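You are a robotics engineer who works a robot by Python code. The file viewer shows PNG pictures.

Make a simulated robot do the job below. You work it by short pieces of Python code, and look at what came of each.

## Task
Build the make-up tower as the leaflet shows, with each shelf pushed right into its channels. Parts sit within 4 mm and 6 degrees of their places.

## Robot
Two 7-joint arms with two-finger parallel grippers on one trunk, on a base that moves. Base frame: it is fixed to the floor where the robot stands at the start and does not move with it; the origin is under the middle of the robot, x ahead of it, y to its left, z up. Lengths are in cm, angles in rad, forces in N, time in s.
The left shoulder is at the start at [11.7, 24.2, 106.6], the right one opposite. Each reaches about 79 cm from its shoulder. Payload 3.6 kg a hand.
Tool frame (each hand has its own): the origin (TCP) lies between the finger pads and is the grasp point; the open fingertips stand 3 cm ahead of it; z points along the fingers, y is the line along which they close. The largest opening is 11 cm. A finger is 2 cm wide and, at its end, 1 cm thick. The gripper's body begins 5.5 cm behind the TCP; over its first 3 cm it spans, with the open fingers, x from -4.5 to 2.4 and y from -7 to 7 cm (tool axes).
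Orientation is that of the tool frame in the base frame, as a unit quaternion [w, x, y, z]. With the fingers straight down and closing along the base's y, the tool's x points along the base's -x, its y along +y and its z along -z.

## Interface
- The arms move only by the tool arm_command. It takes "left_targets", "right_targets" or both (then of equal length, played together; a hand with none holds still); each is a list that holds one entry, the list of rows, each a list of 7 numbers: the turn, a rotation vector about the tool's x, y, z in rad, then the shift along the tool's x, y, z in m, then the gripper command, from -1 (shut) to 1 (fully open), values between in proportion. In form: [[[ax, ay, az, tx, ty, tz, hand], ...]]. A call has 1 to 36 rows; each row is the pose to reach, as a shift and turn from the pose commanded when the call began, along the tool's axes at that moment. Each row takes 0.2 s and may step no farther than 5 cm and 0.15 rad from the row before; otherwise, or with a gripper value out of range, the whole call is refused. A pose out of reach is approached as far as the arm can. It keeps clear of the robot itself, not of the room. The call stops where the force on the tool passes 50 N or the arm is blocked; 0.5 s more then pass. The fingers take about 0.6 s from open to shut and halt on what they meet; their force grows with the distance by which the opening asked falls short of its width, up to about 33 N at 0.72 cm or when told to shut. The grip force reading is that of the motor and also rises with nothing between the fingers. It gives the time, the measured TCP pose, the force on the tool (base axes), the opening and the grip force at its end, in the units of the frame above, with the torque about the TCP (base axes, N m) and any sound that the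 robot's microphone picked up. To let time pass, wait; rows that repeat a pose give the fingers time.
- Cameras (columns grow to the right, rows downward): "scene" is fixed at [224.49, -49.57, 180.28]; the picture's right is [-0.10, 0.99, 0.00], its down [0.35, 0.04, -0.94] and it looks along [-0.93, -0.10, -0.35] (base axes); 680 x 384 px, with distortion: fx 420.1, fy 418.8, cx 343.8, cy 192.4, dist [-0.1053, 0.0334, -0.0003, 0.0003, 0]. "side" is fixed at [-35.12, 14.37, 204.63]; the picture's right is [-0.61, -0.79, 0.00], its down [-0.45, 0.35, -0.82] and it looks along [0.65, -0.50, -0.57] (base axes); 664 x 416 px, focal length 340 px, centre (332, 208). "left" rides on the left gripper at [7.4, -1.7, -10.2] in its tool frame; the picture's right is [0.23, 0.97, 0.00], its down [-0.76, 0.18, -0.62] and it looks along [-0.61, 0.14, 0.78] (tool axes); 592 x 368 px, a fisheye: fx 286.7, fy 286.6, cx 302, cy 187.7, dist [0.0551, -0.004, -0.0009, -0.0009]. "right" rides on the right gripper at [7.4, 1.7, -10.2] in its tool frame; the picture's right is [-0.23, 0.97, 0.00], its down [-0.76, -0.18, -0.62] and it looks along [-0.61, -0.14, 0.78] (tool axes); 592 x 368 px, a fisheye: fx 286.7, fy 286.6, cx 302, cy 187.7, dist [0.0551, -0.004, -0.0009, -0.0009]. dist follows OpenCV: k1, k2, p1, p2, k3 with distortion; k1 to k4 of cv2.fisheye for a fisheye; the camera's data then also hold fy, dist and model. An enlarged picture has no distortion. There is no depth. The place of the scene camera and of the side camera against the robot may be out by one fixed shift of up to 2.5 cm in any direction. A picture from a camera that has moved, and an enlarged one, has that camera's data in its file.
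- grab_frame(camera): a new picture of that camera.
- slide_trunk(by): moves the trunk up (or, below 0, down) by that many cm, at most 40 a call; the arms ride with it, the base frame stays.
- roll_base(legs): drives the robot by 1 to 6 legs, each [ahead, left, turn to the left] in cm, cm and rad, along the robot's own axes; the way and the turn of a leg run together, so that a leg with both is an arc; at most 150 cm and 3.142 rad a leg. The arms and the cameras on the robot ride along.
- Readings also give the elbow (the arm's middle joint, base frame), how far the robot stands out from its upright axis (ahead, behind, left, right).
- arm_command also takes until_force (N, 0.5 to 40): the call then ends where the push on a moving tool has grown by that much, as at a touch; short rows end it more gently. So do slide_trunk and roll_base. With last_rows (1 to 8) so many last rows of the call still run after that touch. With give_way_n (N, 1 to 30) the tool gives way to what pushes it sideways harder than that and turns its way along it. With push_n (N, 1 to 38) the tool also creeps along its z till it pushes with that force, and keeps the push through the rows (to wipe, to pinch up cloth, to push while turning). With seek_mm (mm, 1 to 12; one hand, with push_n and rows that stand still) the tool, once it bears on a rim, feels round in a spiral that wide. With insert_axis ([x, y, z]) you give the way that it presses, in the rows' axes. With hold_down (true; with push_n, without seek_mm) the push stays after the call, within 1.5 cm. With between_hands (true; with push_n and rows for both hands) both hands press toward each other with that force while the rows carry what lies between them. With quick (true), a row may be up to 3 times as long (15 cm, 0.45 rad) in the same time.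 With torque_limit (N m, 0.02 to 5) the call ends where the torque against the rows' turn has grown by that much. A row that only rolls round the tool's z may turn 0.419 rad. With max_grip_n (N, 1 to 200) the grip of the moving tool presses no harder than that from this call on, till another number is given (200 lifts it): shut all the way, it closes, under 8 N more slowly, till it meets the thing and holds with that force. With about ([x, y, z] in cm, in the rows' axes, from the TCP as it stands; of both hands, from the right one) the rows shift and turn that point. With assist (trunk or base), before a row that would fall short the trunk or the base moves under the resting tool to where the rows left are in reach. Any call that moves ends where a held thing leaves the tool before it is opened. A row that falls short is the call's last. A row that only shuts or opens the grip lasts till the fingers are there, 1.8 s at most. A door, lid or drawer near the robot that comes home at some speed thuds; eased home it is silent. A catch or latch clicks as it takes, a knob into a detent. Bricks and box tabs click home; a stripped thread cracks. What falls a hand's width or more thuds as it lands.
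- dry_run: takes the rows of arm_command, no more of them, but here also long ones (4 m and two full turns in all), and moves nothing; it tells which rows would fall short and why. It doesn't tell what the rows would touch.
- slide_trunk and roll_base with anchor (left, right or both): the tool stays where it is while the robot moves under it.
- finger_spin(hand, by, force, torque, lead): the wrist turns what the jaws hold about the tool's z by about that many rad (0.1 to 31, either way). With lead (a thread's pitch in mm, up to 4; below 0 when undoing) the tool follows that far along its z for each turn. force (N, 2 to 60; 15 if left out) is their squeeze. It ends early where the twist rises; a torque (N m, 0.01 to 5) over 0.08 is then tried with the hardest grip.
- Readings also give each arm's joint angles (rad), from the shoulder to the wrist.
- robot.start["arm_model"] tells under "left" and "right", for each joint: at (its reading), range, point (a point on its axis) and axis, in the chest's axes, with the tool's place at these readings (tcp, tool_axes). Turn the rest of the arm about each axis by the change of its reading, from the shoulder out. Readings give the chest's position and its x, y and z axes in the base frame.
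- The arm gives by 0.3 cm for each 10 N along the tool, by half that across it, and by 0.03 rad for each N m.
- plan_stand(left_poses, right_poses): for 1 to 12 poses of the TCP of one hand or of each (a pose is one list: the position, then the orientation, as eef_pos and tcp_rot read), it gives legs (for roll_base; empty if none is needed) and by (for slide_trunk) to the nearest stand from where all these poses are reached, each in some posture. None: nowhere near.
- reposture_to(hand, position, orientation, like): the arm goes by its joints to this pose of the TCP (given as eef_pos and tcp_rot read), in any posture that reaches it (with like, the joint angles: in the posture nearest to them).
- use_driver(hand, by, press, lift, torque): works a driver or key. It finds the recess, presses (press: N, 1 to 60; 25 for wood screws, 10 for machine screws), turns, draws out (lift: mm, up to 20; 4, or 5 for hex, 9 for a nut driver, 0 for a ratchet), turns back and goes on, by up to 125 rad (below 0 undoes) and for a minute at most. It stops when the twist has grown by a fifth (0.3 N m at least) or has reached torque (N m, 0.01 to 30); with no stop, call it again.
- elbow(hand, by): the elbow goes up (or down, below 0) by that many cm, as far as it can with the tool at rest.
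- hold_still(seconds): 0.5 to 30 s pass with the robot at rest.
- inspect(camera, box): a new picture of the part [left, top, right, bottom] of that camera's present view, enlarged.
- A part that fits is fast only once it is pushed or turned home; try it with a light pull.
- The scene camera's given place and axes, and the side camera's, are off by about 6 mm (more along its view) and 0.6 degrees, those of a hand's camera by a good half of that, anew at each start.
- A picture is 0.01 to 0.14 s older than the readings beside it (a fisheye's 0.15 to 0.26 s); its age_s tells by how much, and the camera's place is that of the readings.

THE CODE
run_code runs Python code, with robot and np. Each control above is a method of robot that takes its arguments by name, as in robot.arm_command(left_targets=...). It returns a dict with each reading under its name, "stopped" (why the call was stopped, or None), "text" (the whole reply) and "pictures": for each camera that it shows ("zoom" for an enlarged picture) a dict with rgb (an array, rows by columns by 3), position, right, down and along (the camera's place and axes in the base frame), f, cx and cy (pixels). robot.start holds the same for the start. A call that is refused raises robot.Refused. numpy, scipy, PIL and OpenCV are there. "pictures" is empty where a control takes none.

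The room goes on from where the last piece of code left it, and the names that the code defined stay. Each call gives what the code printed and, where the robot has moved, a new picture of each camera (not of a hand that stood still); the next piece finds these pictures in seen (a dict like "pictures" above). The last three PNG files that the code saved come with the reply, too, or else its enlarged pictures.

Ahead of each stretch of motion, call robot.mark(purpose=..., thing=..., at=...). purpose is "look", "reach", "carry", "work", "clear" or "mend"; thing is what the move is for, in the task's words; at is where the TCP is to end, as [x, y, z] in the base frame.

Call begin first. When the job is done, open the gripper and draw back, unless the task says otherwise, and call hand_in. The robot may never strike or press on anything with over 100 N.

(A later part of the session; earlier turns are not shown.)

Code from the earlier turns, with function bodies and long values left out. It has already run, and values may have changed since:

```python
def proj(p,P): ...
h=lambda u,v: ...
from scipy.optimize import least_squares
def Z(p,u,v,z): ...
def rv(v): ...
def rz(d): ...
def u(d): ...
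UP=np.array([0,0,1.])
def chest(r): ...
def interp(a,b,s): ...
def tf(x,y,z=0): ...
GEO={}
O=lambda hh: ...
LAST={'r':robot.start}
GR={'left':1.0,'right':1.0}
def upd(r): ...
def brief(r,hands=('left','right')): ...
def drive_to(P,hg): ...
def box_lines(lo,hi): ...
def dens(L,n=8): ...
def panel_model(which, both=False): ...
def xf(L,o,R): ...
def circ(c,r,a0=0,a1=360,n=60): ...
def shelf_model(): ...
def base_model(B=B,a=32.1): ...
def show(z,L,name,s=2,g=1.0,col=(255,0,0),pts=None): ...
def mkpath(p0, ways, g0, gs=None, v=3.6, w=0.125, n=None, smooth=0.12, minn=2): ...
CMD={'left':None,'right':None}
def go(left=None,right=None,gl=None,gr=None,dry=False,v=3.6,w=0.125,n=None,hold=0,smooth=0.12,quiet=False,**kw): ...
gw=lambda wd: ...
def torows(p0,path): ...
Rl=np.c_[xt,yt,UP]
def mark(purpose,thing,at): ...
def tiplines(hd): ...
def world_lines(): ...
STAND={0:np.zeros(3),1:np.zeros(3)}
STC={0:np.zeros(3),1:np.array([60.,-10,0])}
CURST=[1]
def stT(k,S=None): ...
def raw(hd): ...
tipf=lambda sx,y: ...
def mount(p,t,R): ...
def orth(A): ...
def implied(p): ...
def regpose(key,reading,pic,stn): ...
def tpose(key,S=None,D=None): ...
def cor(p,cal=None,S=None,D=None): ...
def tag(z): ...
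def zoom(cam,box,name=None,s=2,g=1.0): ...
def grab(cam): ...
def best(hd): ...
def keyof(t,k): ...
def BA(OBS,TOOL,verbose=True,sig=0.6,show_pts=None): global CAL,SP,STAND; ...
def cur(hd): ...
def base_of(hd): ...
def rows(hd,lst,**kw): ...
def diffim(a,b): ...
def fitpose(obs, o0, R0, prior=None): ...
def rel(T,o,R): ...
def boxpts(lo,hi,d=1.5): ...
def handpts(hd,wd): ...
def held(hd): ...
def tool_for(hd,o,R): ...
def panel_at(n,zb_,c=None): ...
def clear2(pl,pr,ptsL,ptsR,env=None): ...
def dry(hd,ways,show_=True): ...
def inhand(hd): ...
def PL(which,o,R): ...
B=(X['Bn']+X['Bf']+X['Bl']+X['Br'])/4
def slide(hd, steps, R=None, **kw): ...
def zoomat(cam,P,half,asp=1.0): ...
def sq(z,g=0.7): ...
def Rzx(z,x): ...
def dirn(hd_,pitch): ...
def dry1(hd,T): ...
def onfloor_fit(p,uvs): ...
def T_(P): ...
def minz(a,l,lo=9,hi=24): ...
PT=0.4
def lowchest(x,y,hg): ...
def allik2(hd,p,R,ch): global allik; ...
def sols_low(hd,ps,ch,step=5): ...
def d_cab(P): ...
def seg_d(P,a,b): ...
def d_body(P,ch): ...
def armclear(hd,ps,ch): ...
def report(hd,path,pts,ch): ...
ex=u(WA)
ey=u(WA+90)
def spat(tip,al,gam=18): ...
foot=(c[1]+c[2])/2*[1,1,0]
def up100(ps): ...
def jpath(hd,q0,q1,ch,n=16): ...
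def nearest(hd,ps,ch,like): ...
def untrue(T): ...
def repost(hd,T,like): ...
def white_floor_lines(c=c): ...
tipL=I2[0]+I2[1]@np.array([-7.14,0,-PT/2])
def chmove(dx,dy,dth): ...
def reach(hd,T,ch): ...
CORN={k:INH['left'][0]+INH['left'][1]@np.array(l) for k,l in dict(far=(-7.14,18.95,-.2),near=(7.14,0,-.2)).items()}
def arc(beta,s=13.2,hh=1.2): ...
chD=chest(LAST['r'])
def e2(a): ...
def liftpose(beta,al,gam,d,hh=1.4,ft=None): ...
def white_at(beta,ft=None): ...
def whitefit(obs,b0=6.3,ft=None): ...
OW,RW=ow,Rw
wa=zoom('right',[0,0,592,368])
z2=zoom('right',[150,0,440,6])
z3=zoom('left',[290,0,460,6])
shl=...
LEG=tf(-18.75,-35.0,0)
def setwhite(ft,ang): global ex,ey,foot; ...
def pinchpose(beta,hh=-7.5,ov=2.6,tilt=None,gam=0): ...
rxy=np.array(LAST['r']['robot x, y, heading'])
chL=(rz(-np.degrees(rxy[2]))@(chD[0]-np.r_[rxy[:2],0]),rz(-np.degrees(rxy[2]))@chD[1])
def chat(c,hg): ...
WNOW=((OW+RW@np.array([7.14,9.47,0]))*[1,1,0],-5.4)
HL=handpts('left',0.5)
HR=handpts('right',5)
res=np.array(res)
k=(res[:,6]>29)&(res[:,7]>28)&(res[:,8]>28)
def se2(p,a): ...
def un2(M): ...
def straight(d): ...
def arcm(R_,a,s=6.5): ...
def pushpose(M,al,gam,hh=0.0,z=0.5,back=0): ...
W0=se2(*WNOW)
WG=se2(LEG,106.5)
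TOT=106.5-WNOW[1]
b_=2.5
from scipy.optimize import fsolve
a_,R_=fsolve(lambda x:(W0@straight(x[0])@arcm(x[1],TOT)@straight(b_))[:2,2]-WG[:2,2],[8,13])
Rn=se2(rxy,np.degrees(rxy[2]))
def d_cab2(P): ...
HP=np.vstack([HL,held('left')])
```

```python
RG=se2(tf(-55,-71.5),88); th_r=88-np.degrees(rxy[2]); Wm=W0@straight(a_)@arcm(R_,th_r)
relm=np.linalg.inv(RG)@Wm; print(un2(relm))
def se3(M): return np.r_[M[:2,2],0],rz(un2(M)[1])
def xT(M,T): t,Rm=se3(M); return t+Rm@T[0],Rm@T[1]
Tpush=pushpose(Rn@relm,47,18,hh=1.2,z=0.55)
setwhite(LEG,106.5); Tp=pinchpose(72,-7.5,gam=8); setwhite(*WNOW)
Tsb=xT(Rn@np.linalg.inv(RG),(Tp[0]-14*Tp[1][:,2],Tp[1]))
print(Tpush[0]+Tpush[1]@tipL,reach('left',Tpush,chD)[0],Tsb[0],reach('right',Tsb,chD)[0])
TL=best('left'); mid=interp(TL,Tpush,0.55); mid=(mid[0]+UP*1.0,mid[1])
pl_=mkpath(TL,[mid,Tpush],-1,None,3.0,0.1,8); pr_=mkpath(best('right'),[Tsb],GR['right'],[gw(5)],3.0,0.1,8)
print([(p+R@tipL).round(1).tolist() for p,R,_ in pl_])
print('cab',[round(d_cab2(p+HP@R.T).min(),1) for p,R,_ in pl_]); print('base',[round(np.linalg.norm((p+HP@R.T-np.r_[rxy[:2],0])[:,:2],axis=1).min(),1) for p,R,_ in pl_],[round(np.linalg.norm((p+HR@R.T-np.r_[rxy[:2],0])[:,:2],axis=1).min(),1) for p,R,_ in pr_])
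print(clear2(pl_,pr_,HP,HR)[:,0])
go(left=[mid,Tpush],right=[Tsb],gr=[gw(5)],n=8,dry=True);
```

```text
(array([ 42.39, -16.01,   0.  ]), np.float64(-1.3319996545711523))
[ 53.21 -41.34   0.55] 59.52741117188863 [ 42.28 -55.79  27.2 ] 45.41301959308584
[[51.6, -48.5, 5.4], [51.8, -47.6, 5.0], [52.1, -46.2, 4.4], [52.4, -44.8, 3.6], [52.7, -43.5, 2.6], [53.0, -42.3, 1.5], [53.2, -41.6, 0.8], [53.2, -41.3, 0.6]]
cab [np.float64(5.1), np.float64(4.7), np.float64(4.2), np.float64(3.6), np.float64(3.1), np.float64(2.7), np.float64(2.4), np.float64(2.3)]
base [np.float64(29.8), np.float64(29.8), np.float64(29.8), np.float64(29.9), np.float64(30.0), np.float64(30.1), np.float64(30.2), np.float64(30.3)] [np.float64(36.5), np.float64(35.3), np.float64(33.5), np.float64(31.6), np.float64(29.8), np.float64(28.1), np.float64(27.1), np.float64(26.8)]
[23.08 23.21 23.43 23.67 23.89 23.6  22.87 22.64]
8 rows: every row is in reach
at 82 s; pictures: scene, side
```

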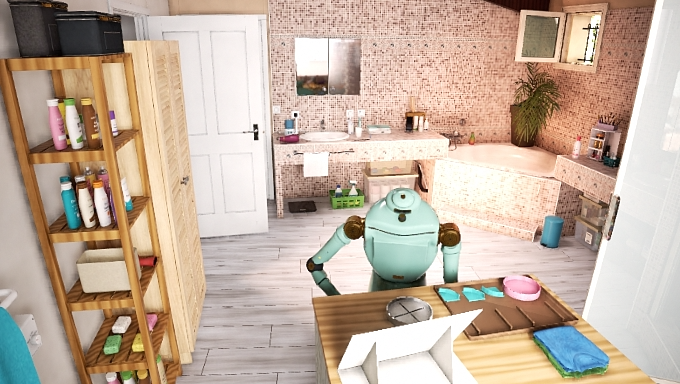

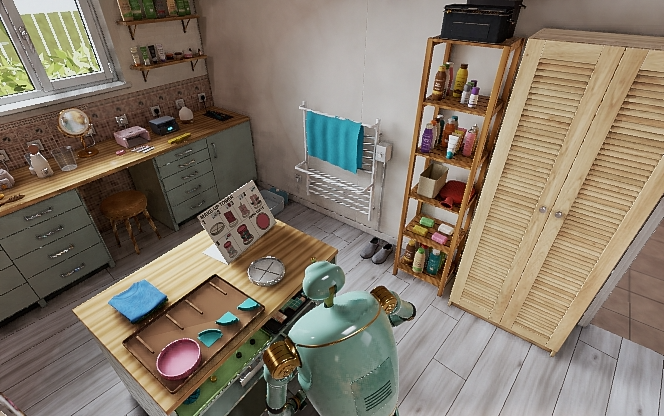

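```python
Tsb=xT(Rn@np.linalg.inv(RG),(Tp[0]-6*Tp[1][:,2]+UP*6+u(196.5)*2.5,Tp[1]))
Pf=xT(RG@np.linalg.inv(Rn),Tsb); print('cab at end',d_cab2(Pf[0]+HR@Pf[1].T).min(),'base',np.linalg.norm((Tsb[0]+HR@Tsb[1].T-np.r_[rxy[:2],0])[:,:2],axis=1).min())
mark('mend','white panel',Tpush[0])
r=go(left=[mid,Tpush],right=[Tsb],gr=[gw(5)],n=9)
print(r['text'].split('stands out')[1][:40] if 'stands out' in r['text'] else '')
o,R=inhand('left'); print('tip',best('left')[0]+best('left')[1]@tipL)
za=zoomat('right',OW+RW@np.array([0,9.5,0]),16); show(za,PL('pink',o,R)+PL('white',OW,RW),'a.png',g=0.8)
```

```text
cab at end 7.644443675553296 base 27.60723688419966
left err [-0.05 -0.04  0.16] rot deg [-0.2  -0.03  0.15]
right err [ 0.1   0.18 -0.01] rot deg [0.13 0.08 0.25]
t 85.0 stopped: None
left [46.53, -26.19, 16.27] F [0.0, -0.1, -2.5] T [0.13, 0.07, 0.02] w 0.48 g 33.0 q [0.581, 0.237, -1.025, 0.543, -0.569, 0.574, -1.625] el [34.71, -8.47, 57.41]
right [43.47, -55.31, 25.65] F [-0.3, -0.2, 0.1] T [0.01, 0.0, -0.01] w 6.44 g 0.1 q [0.592, 0.461, -1.309, 1.545, 0.33, -1.546, -1.669] el [29.74, -73.16, 58.71]
  > left joints allow a turn about the tool's z of: [1.396, -5.236]
  > right joints allow a turn about the tool's z of: [3.142, -2.094]
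: [42.6, 27.7, 36.3, 42.7]
chest positio
tip [ 53.21 -41.42   0.76]
at 85 s; pictures: scene, right, left, side, a.png
```

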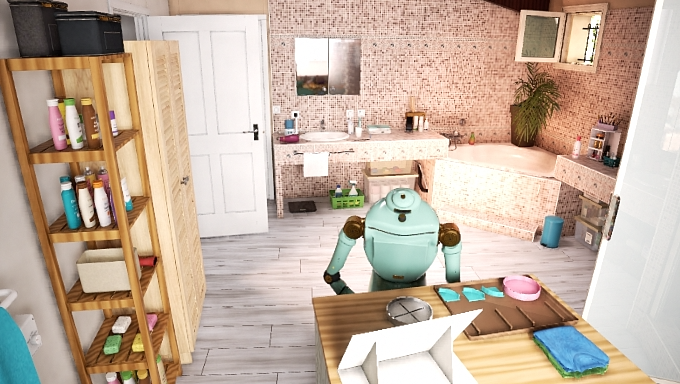

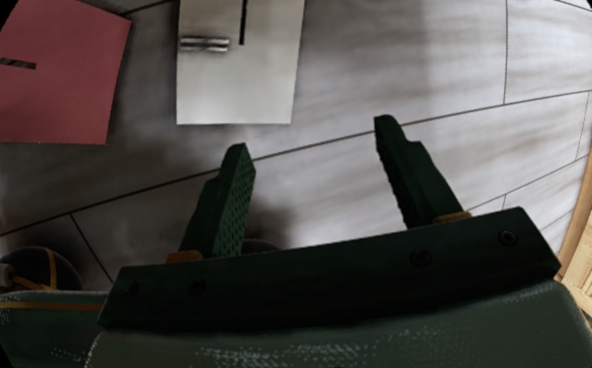

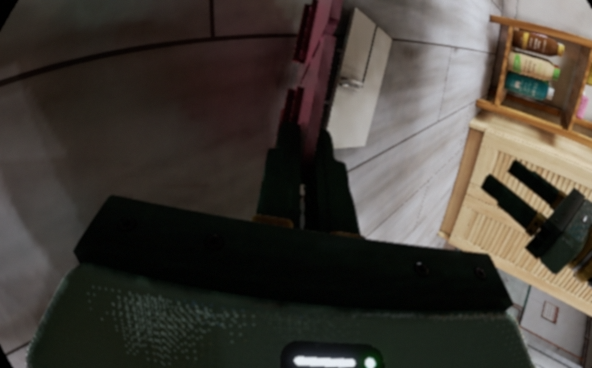

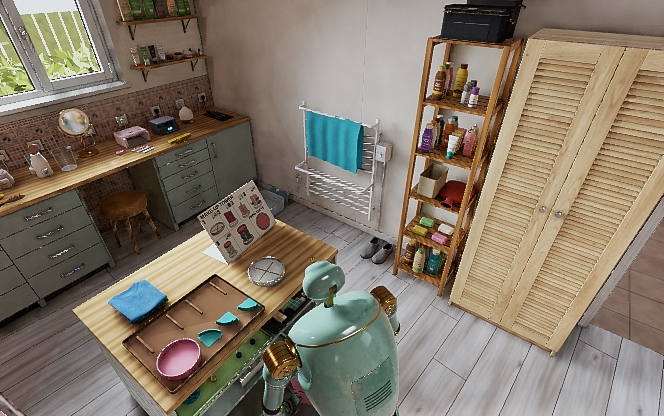

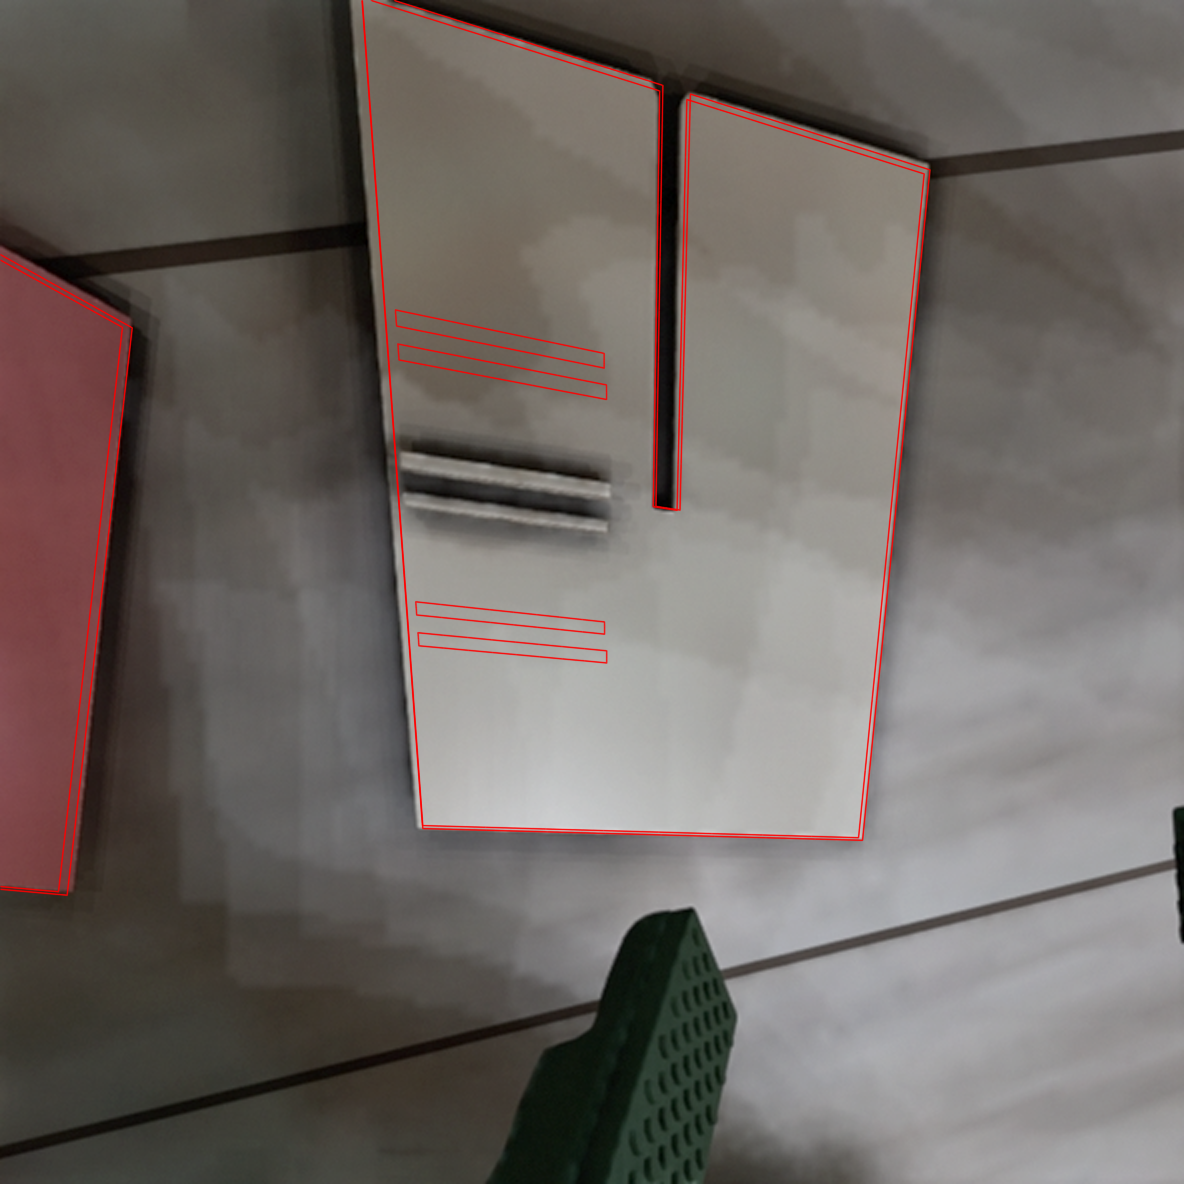

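```python
def RN(): v=LAST['r']['robot x, y, heading']; return se2(v,np.degrees(v[2]))
def leg(M):
    p,a=un2(M); t=np.radians(a); d=p[:2]
    if abs(t)>1e-3: d=np.linalg.solve(np.array([[np.sin(t),-(1-np.cos(t))],[1-np.cos(t),np.sin(t)]])/t,d)
    return [float(d[0]),float(d[1]),float(t)]
tipW=best('left')[0]+best('left')[1]@tipL
Wc=se2(tipW-ex*0.5-ey*(14.19-0.5),WNOW[1]); relm2=np.linalg.inv(Rn)@Wc; print(un2(relm2))
R1=W0@straight(a_)@np.linalg.inv(relm2); R2_=W0@straight(a_)@arcm(R_,45)@np.linalg.inv(relm2)
legs=[leg(np.linalg.inv(Rn)@R1),leg(np.linalg.inv(R1)@R2_)]; print(legs,un2(R2_),((un2(R2_)[0]-B)@Rl))
mark('mend','white panel',xT(R2_@np.linalg.inv(Rn),best('left'))[0])
r=upd(robot.roll_base(legs=legs,until_force=8)); brief(r); print(r['robot x, y, heading'],r['stands out'])
def newstand(k):
    STAND[k]=STAND[CURST[0]].copy(); STC[k]=STC[CURST[0]].copy(); CURST[0]=k
    for hd in CMD: CMD[hd]=None
newstand(5)
setwhite(*un2(RN()@relm2)); ow,Rw=white_at(6.3); o,R=inhand('left')
za=zoomat('right',ow+Rw@np.array([0,9.5,0]),18); show(za,PL('pink',o,R)+PL('white',ow,Rw),'a.png',g=0.8)
```

```text
(array([ 43.09, -16.3 ,   0.  ]), np.float64(-1.3319996545711563))
[[-2.0824434313403337, -13.60082614170259, -3.996509586850634e-18], [-7.956618733495709, -44.91447844064953, 0.7853981633974483]] (array([ 13.04, -93.07,   0.  ]), np.float64(40.93199965457116)) [-84.01 -35.48 -77.4 ]
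t 97.6 stopped: None
left [32.38, -60.75, 16.18] F [-0.3, -0.2, -1.1] T [0.1, 0.16, -0.01] w 0.48 g 33.8 q [0.581, 0.237, -1.025, 0.545, -0.567, 0.572, -1.625] el [11.63, -56.96, 56.98]
right [50.64, -83.75, 25.79] F [0.7, -0.5, 0.5] T [-0.03, -0.01, 0.0] w 5.05 g 0.1 q [0.593, 0.461, -1.307, 1.546, 0.333, -1.548, -1.67] el [53.16, -106.06, 58.9]
[13.24, -93.85, 0.709] [42.6, 30.3, 36.3, 42.7]
at 98 s; pictures: scene, right, left, side, a.png
```

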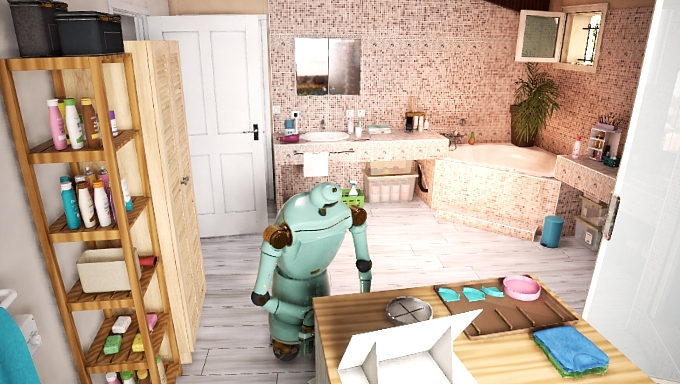

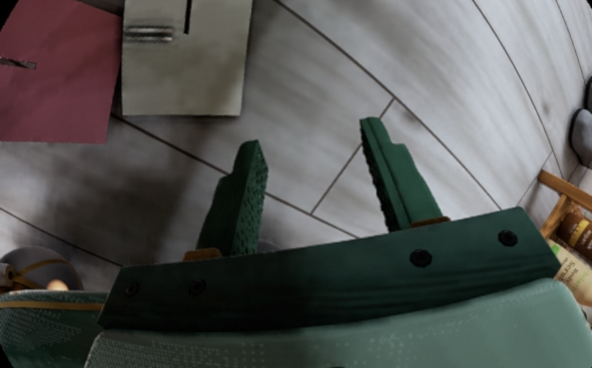

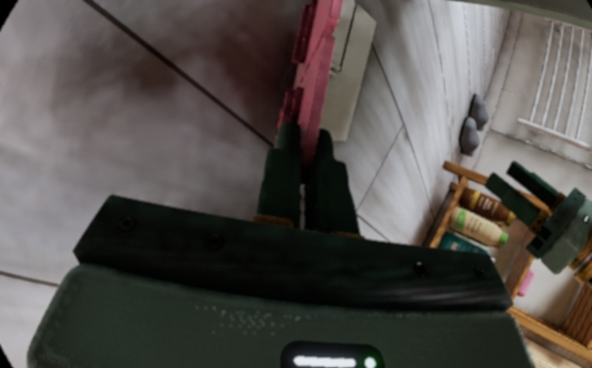

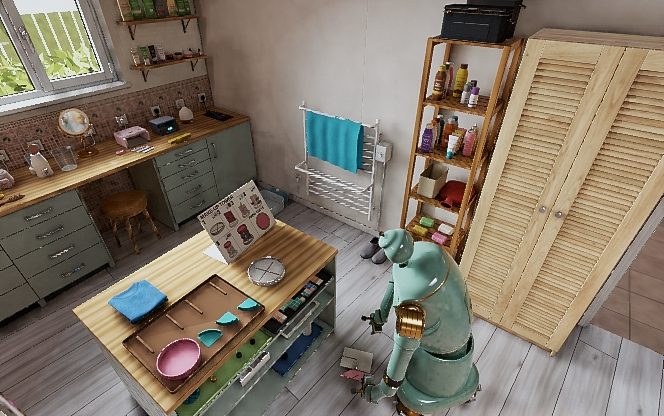

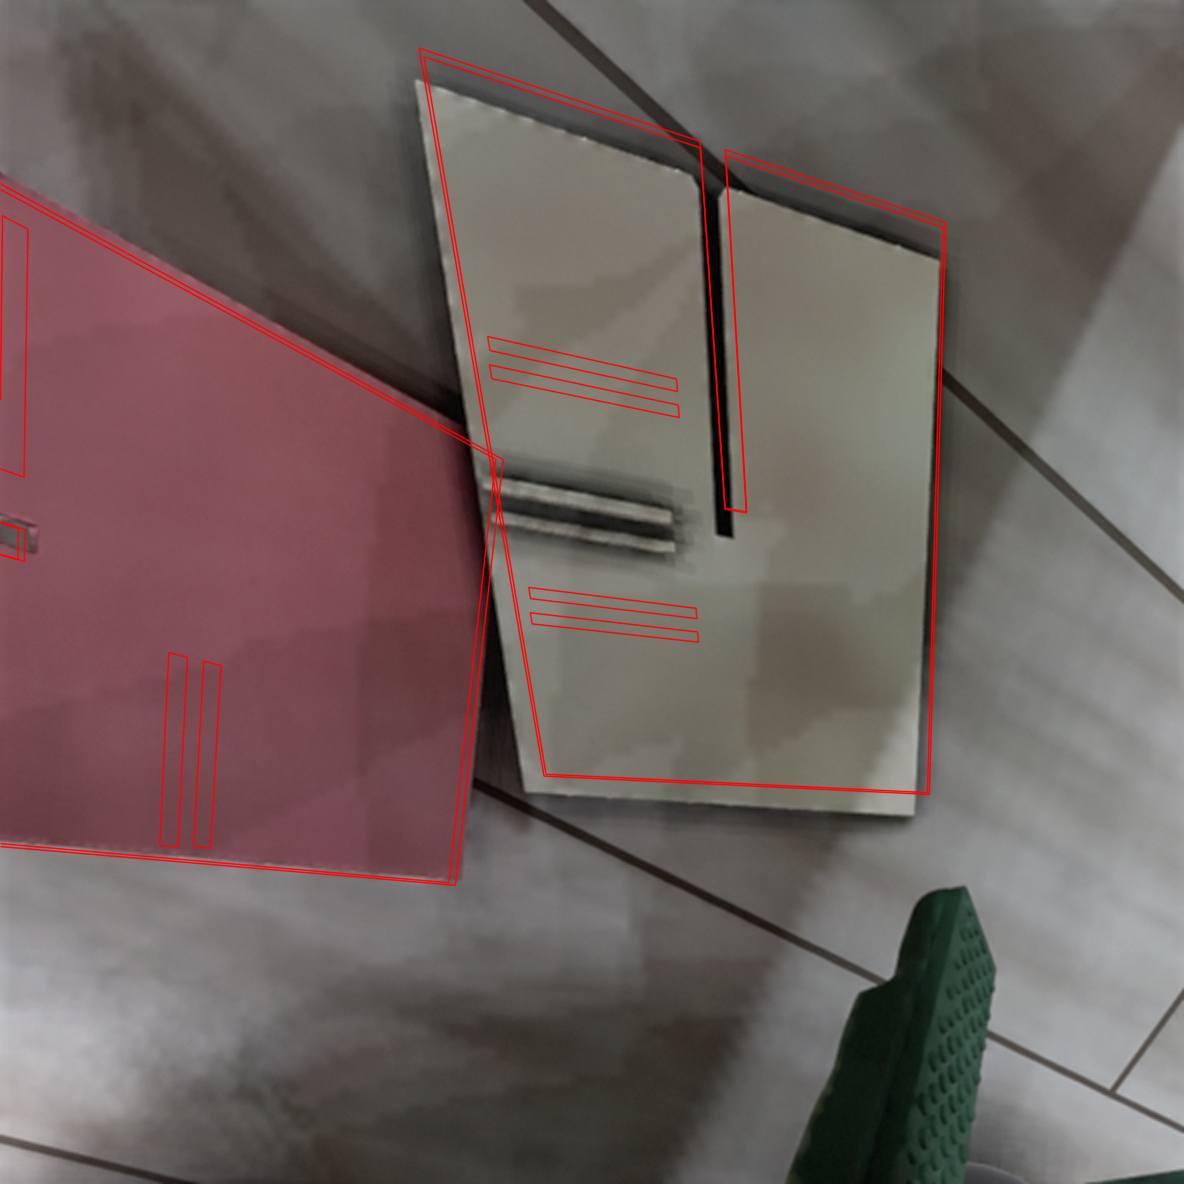

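```python
def wfit(obs):
    # white lying on the floor: x, y, heading only
    def f(x):
        sv=(foot.copy(),np.degrees(np.arctan2(ex[1],ex[0]))); setwhite(x[:2],x[2]); ow,Rw=white_at(x[3]); setwhite(*sv); r=[]
        for p,uv,l in obs: P=ow+Rw@np.array(l,float); c_=cor(p); r+=list((proj(c_,P)[0]-uv)*np.linalg.norm(P-c_['position'])/p['f'])
        return r+[(x[3]-BETA[0])*BETA[1]]
    s=least_squares(f,[*foot[:2],np.degrees(np.arctan2(ex[1],ex[0])),BETA[0]]); print('res',s.fun.round(2)); return s.x
BETA=[6.3,0.02]
x=wfit([(za,h(416,80),(-7.14,0,-PT)),(za,h(940,261),(7.14,0,-PT)),(za,h(914,815),(7.14,18.95,-PT)),(za,h(525,792),(-7.14,18.95,-PT))]); print(x)
setwhite(x[:2],x[2]); tipW=best('left')[0]+best('left')[1]@tipL; print('tip',(tipW-foot)@ex,(tipW-foot)@ey,tipW[2])
W1_=se2(x[:2],x[2]); TOT1=106.5-x[2]
for b2 in (0,1.5,2.5,3.5): print(b2,fsolve(lambda y:(W1_@straight(y[0])@arcm(y[1],TOT1)@straight(b2))[:2,2]-WG[:2,2],[0,13]))
wa=zoom('right',[0,0,592,368]); wb=zoom('left',[300,0,592,280]); ws=zoom('side',[380,230,580,370])
L=[dens([tf(-18.75,-34.3,0),tf(-18.75,-35.7,0),tf(-18.75,-35.7,10)],3),dens([tf(-20,-107,0),tf(-140,-107,0)])]
show(wa,L,'a.png',g=0.7); show(wb,L,'b.png',g=0.7); show(ws,L+[circ(tf(-55,-72,0),27)],'c.png',g=0.7)
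```

```text
res [ 0.03 -0.03 -0.06 -0.   -0.04  0.04  0.05  0.01  0.01]
[ 55.5  -78.49  37.83   6.61]
tip 1.0878263608292162 13.884317315522152 0.6722052823374405
0 [-5.29 19.53]
1.5 [-3.79 17.34]
2.5 [-2.79 15.87]
3.5 [-1.79 14.41]
at 98 s; pictures: a.png, b.png, c.png
```

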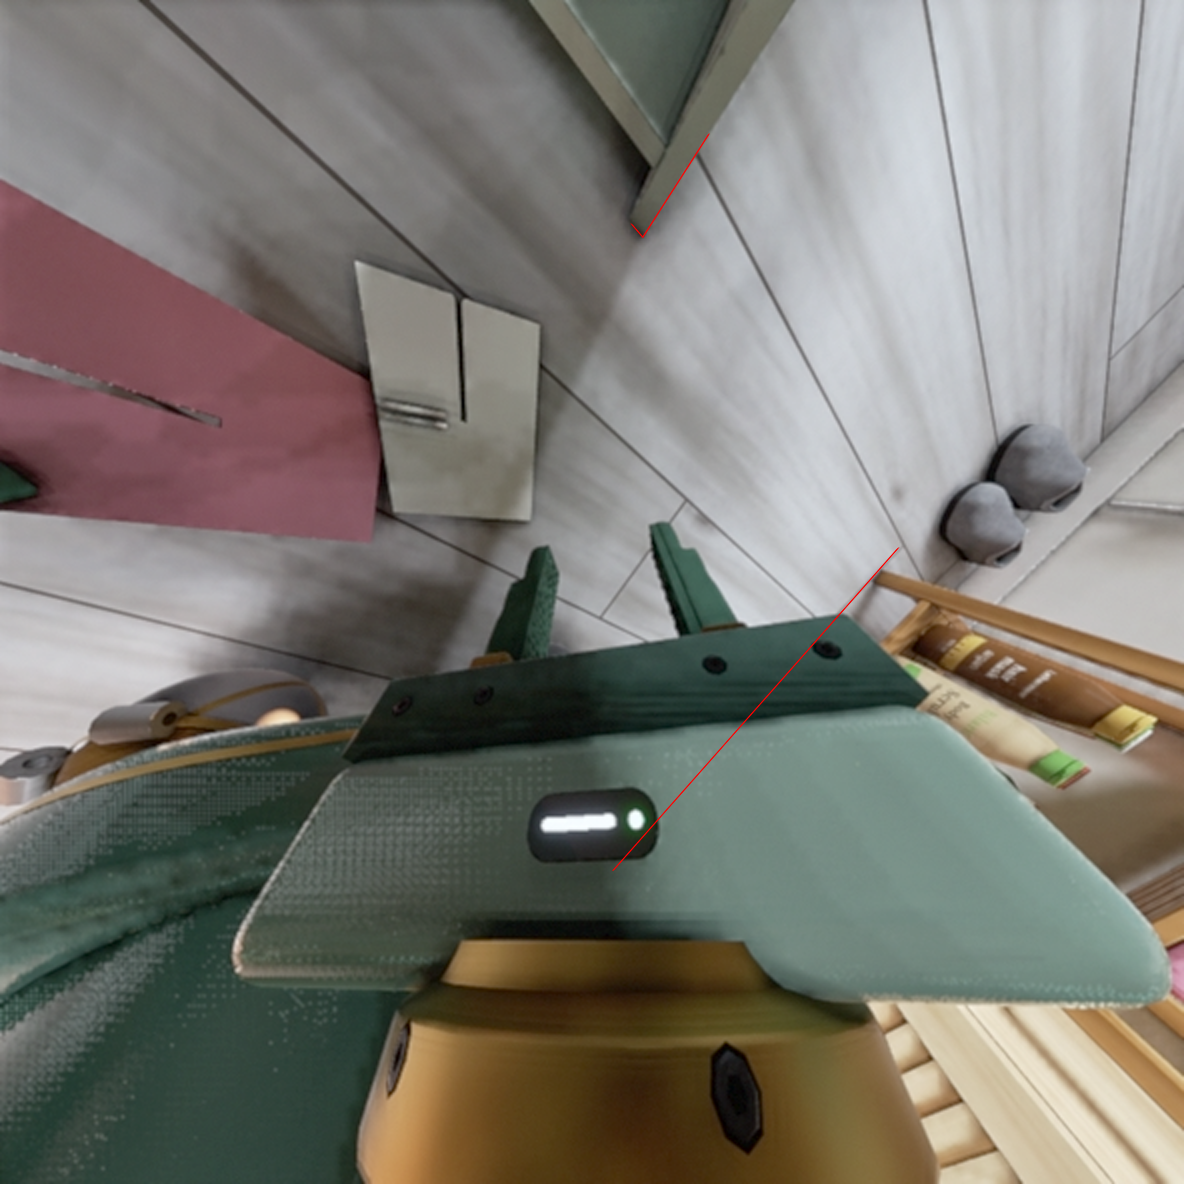

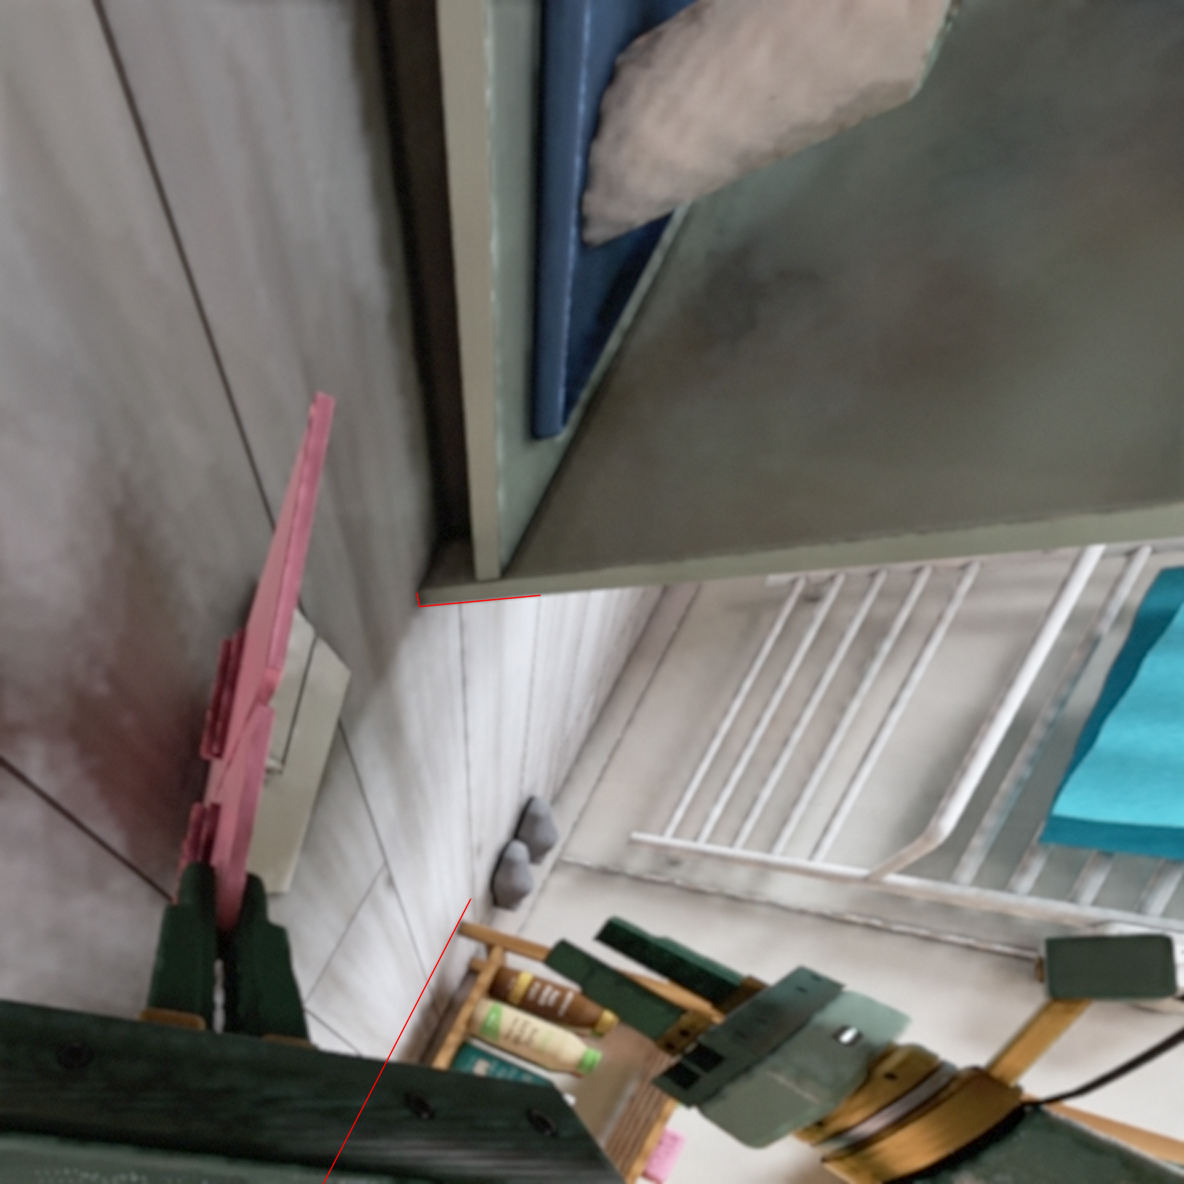

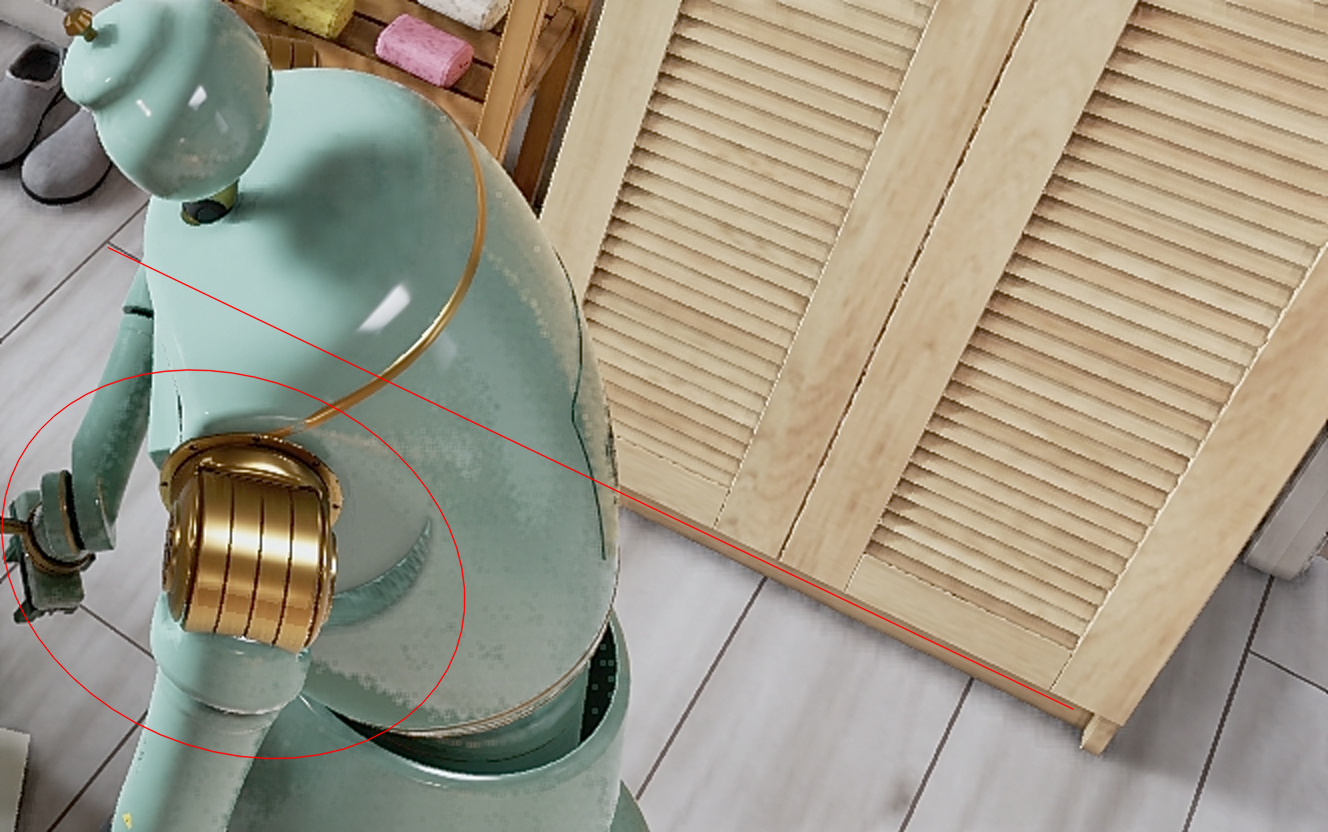

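```python
Rn=RN(); relm3=np.linalg.inv(Rn)@W1_; th2=88-un2(Rn)[1]
for b2 in(2.5,4,5):
    Rr,c_=fsolve(lambda y:(W1_@arcm(y[0],th2)@straight(y[1])@arcm(y[0],TOT1-th2)@straight(b2))[:2,2]-WG[:2,2],[12,2])
    Rf=W1_@arcm(Rr,th2)@straight(c_)@np.linalg.inv(relm3); print(b2,Rr,c_,((un2(Rf)[0]-B)@Rl)[:2],un2(Rf)[1])
    ch=chat(un2(Rf)[0],88); T=pushpose(WG,46,4); P=T[0]+HP@T[1].T; sv=(foot.copy(),x[2]); setwhite(LEG,106.5); Tp=pinchpose(72,-7.5,gam=8); setwhite(*sv)
    Pf=xT(Rf@np.linalg.inv(Rn),best('right'))
    print('   left',reach('left',T,ch)[0],np.linalg.norm((P-un2(Rf)[0])[:,:2],axis=1).min(),'pinch',reach('right',Tp,ch)[0],'standby cab',d_cab2(Pf[0]+HR@Pf[1].T).min())
```

```text
2.5 7.812443931238461 6.96917553034956 [-52.91 -71.7 ] 88.0
   left 58.416301176953446 28.89196642950276 pinch 58.28524505640601 standby cab 6.9485876408514855
4 9.9527357183053 3.219368171375743 [-55.19 -71.55] 88.0
   left 58.762515127296226 28.767662458183324 pinch 58.07312642771549 standby cab 7.930872651463947
5 11.379596909683269 0.7194965987264369 [-56.71 -71.45] 88.0
   left 59.04121839557225 28.727265480052633 pinch 57.98120229218542 standby cab 8.856013767095575
at 98 s; pictures: none, as the robot has not moved
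```

```python
Rr=11.4; R1=W1_@arcm(Rr,th2)@straight(0.7)@np.linalg.inv(relm3); legs=[leg(np.linalg.inv(Rn)@R1)]; print(legs)
mark('mend','white panel',xT(R1@np.linalg.inv(Rn),best('left'))[0])
r=upd(robot.roll_base(legs=legs,until_force=8)); brief(r); print(r['robot x, y, heading'],r['stands out'],((un2(RN())[0]-B)@Rl)[:2],un2(RN())[1])
newstand(6); chE=chest(LAST['r'])
setwhite(*un2(RN()@relm3)); ow,Rw=white_at(6.5); o,R=inhand('left')
za=zoomat('right',ow+Rw@np.array([2,7.5,0]),18); show(za,PL('pink',o,R)+PL('white',ow,Rw)+L,'a.png',g=0.8)
```

```text
[[-7.941966801176124, -45.141701051597686, 0.8268897417550101]]
t 107.1 stopped: None
left [38.22, -83.19, 16.24] F [-0.3, -0.5, -1.9] T [-0.04, 0.16, -0.02] w 0.48 g 32.6 q [0.583, 0.236, -1.023, 0.538, -0.569, 0.576, -1.628] el [21.11, -95.66, 57.15]
right [67.46, -85.43, 25.65] F [0.3, 0.6, -1.0] T [-0.04, -0.02, 0.04] w 5.05 g 0.0 q [0.593, 0.461, -1.307, 1.546, 0.333, -1.548, -1.67] el [85.57, -98.82, 58.85]
[49.05, -120.16, 1.528] [42.6, 31.2, 36.2, 42.7] [-57.17 -71.68] 87.54795109598979
at 107 s; pictures: scene, right, left, side, a.png
```

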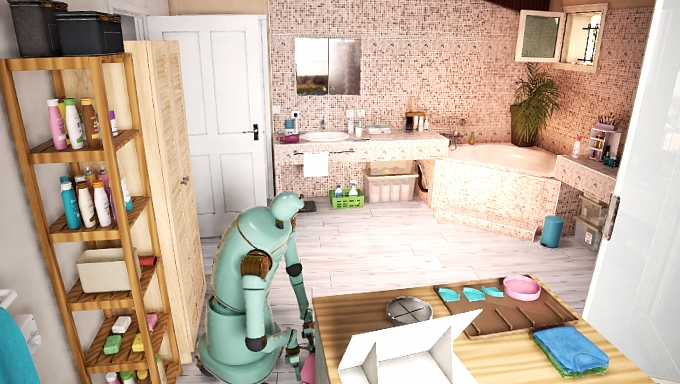

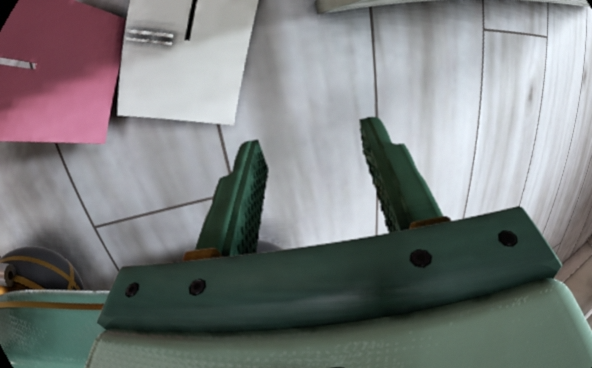

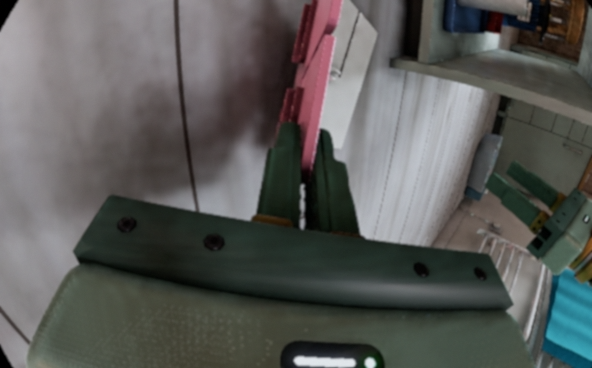

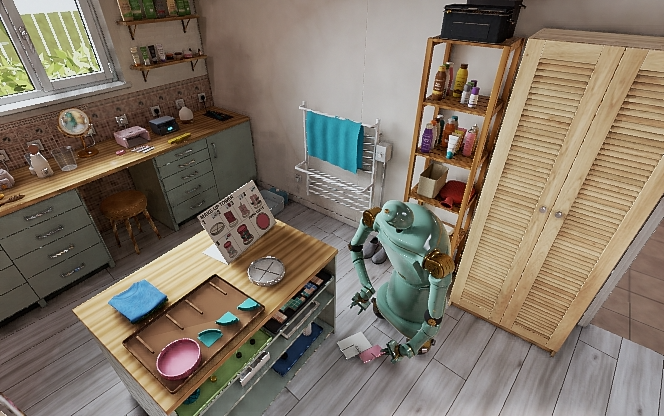

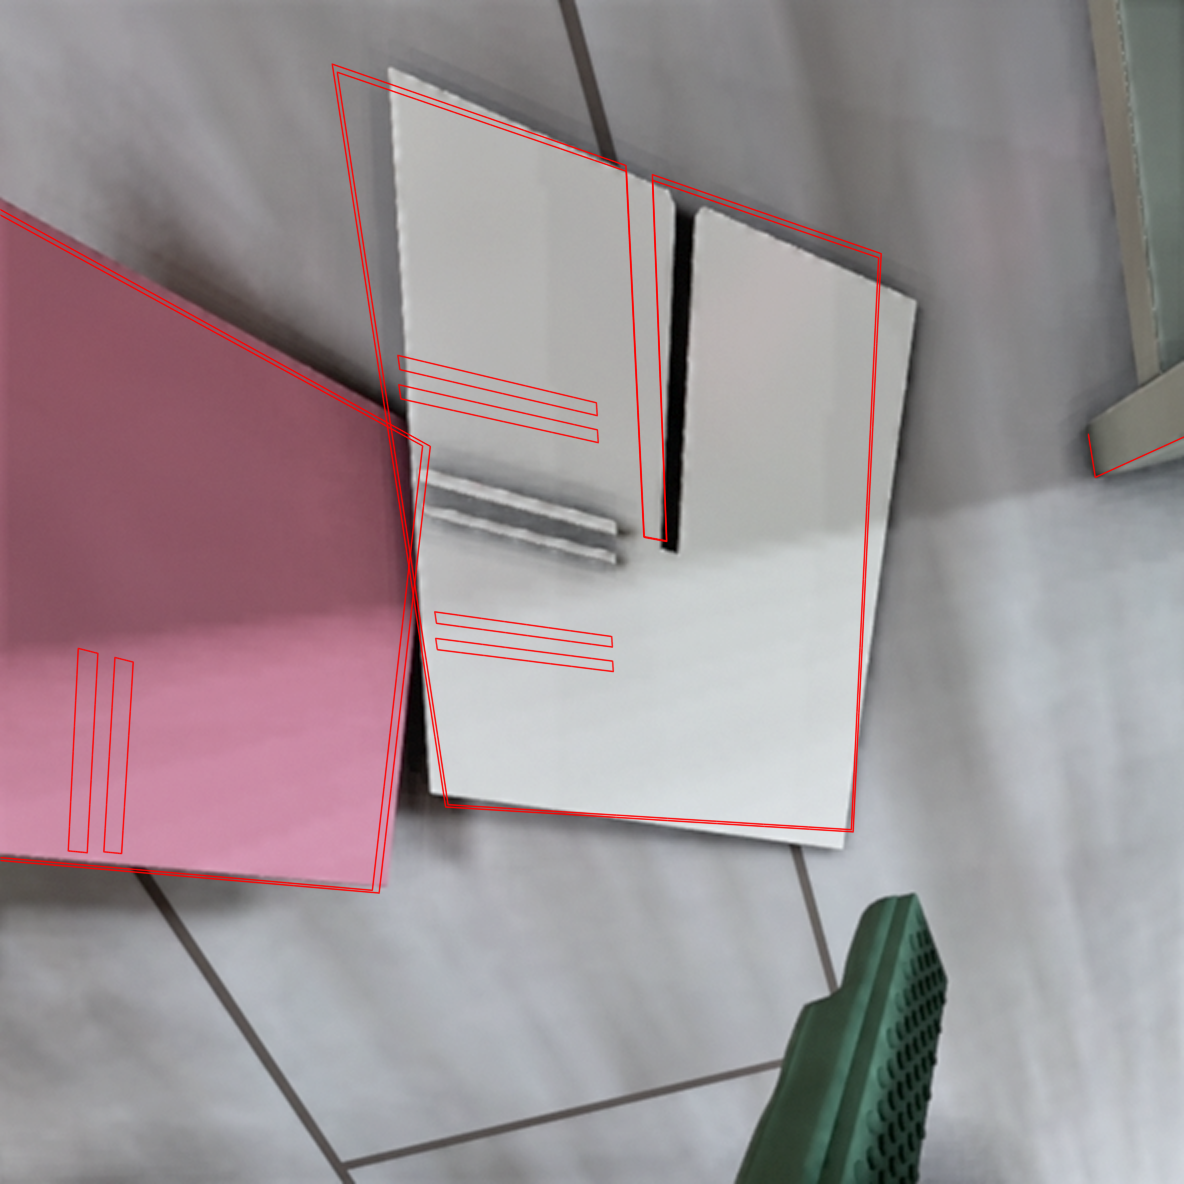

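```python
x=wfit([(za,h(389,68),(-7.14,0,-PT)),(za,h(916,301),(7.14,0,-PT)),(za,h(843,849),(7.14,18.95,-PT)),(za,h(429,792),(-7.14,18.95,-PT))]); print(x)
setwhite(x[:2],x[2]); TL=best('left'); tipW=TL[0]+TL[1]@tipL; print('tip',(tipW-foot)@ex,(tipW-foot)@ey,tipW[2])
for uv in[(1086,429),(1096,476)]: P=Z(za,*uv,0); print(((P-B)@Rl)[:2])
W2_=se2(x[:2],x[2]); TOT2=106.5-x[2]
for tot in (TOT2,TOT2-3,TOT2-5):
  for Rr in(9,12,15):
    M=W2_@arcm(Rr,tot); q=np.linalg.inv(M)@np.r_[LEG[:2],1]; print(round(tot,1),Rr,'leg in white frame',q[:2])
```

```text
res [ 0.03 -0.03 -0.03 -0.03 -0.1   0.05  0.07  0.03 -0.  ]
[ 66.97 -79.73  79.67   6.18]
tip 1.1235007826170256 14.165669586567315 0.6333497381453714
[-18.81 -34.13]
[-18.72 -35.66]
26.8 9 leg in white frame [ 1.04 -4.99]
26.8 12 leg in white frame [ 1.37 -3.64]
26.8 15 leg in white frame [ 1.69 -2.28]
23.8 9 leg in white frame [ 1.66 -5.39]
23.8 12 leg in white frame [ 1.91 -4.18]
23.8 15 leg in white frame [ 2.17 -2.97]
21.8 9 leg in white frame [ 2.08 -5.64]
21.8 12 leg in white frame [ 2.29 -4.53]
21.8 15 leg in white frame [ 2.51 -3.41]
at 107 s; pictures: none, as the robot has not moved
```

```python
Wa=[]
for f_,al,gm,hh in[(0.25,46.5,15,0.7),(0.5,46,12.5,0.4),(0.75,45.5,11,0.3),(1.0,45,10,0.3)]:
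    Wa.append(pushpose(W2_@arcm(13,TOT2*f_),al,gm,hh=hh,z=0.5,back=0.1))
Mend=W2_@arcm(13,TOT2); q=np.linalg.inv(Mend)@np.r_[LEG[:2],1]; print(q)
Wa.append(pushpose(Mend@straight(-q[1]),45,7,hh=1.2,z=0.45,back=0.1))
cE=un2(RN())[0]
for T in Wa: P=T[0]+HP@T[1].T; print((T[0]+T[1]@tipL).round(1),round(reach('left',T,chE)[0],1),round(np.linalg.norm((P-cE)[:,:2],axis=1).min(),1))
def seq(hd,W,ks,g=None):
    path=[]; a=best(hd)
    for T,k in zip(W,ks): path+=[(*interp(a,T,i/k),GR[hd] if g is None else g) for i in range(1,k+1)]; a=T
    return torows(best(hd),path)
rw=seq('left',Wa,(3,3,3,3,6)); t_=robot.dry_run(left_targets=[rw])['text']; print(t_)
if 'every row' in t_:
    mark('mend','white panel',Wa[-1][0]); r=rows('left',rw); brief(r,('left',))
    setwhite(*un2(Mend@straight(-q[1]))); ow,Rw=white_at(6.4); o,R=inhand('left')
    za=zoomat('right',ow+Rw@np.array([0,7.5,0]),16); show(za,PL('pink',o,R)+PL('white',ow,Rw)+L,'a.png',g=0.8)
```

```text
[ 1.47 -3.19  1.  ]
[ 55.1 -77.6   0.5] 59.5 29.4
[ 56.6 -78.7   0.5] 59.0 28.3
[ 58.2 -79.5   0.5] 58.9 27.3
[ 59.8 -79.9   0.5] 59.2 24.1
[ 62.7 -78.2   0.5] 59.6 26.6
left hand would fall short: row 11, 12, 13, 14 (row 11: the arm would meet the robot's body; short by 0.4 cm and 0.017 rad; another posture of the arm reaches the last pose; with assist the robot looks for a place from which the rows are in reach)
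at 107 s; pictures: scene, side
```

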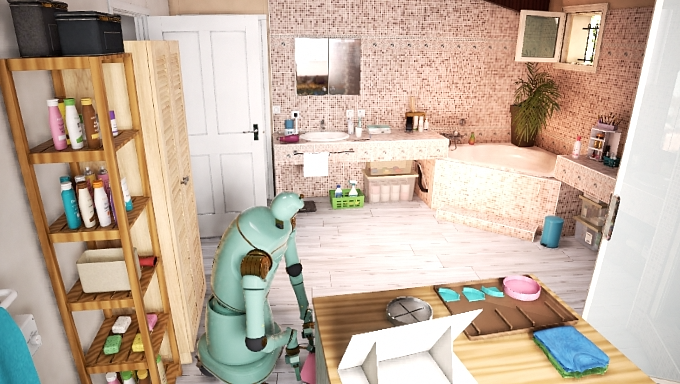

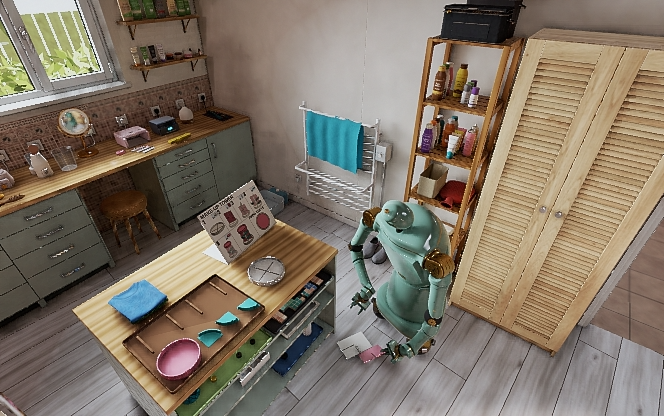

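```python
setwhite(x[:2],x[2]); Wa=[]
for f_,al,gm,hh in[(0.25,46.5,14,0.6),(0.5,46,10.5,0.1),(0.75,45.5,7,-0.2),(1.0,45,3.5,-0.3)]:
    Wa.append(pushpose(W2_@arcm(13,TOT2*f_),al,gm,hh=hh,z=0.5,back=0.1))
Wa.append(pushpose(Mend@straight(-q[1]),45.3,4,hh=1.1,z=0.45,back=0.1))
for T in Wa: P=T[0]+HP@T[1].T; print((T[0]+T[1]@tipL).round(1),round(reach('left',T,chE)[0],1),round(np.linalg.norm((P-cE)[:,:2],axis=1).min(),1))
rw=seq('left',Wa,(3,3,3,3,6)); t_=robot.dry_run(left_targets=[rw])['text']; print(t_)
if 'every row' in t_:
    mark('mend','white panel',Wa[-1][0]); r=rows('left',rw); brief(r,('left',))
    setwhite(*un2(Mend@straight(-q[1]))); ow,Rw=white_at(6.4); o,R=inhand('left')
    za=zoomat('right',ow+Rw@np.array([0,7.5,0]),16); show(za,PL('pink',o,R)+PL('white',ow,Rw)+L,'a.png',g=0.8)
```

```text
[ 55.1 -77.7   0.5] 59.4 29.4
[ 56.6 -79.    0.5] 58.9 28.1
[ 58.3 -80.    0.5] 58.7 27.7
[ 60.  -80.5   0.5] 58.8 27.4
[ 62.7 -78.3   0.4] 59.4 28.6
every row is in reach
t 111.8 stopped: None
left [48.16, -85.33, 16.5] F [-0.9, -0.7, -1.7] T [-0.2, 0.4, -0.06] w 0.48 g 33.8 q [0.545, 0.063, -1.007, 0.557, -0.508, 0.346, -1.393] el [26.73, -97.01, 56.71]
  > left joints allow a turn about the tool's z of: [1.745, -1.92]
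at 112 s; pictures: scene, left, side, a.png
```

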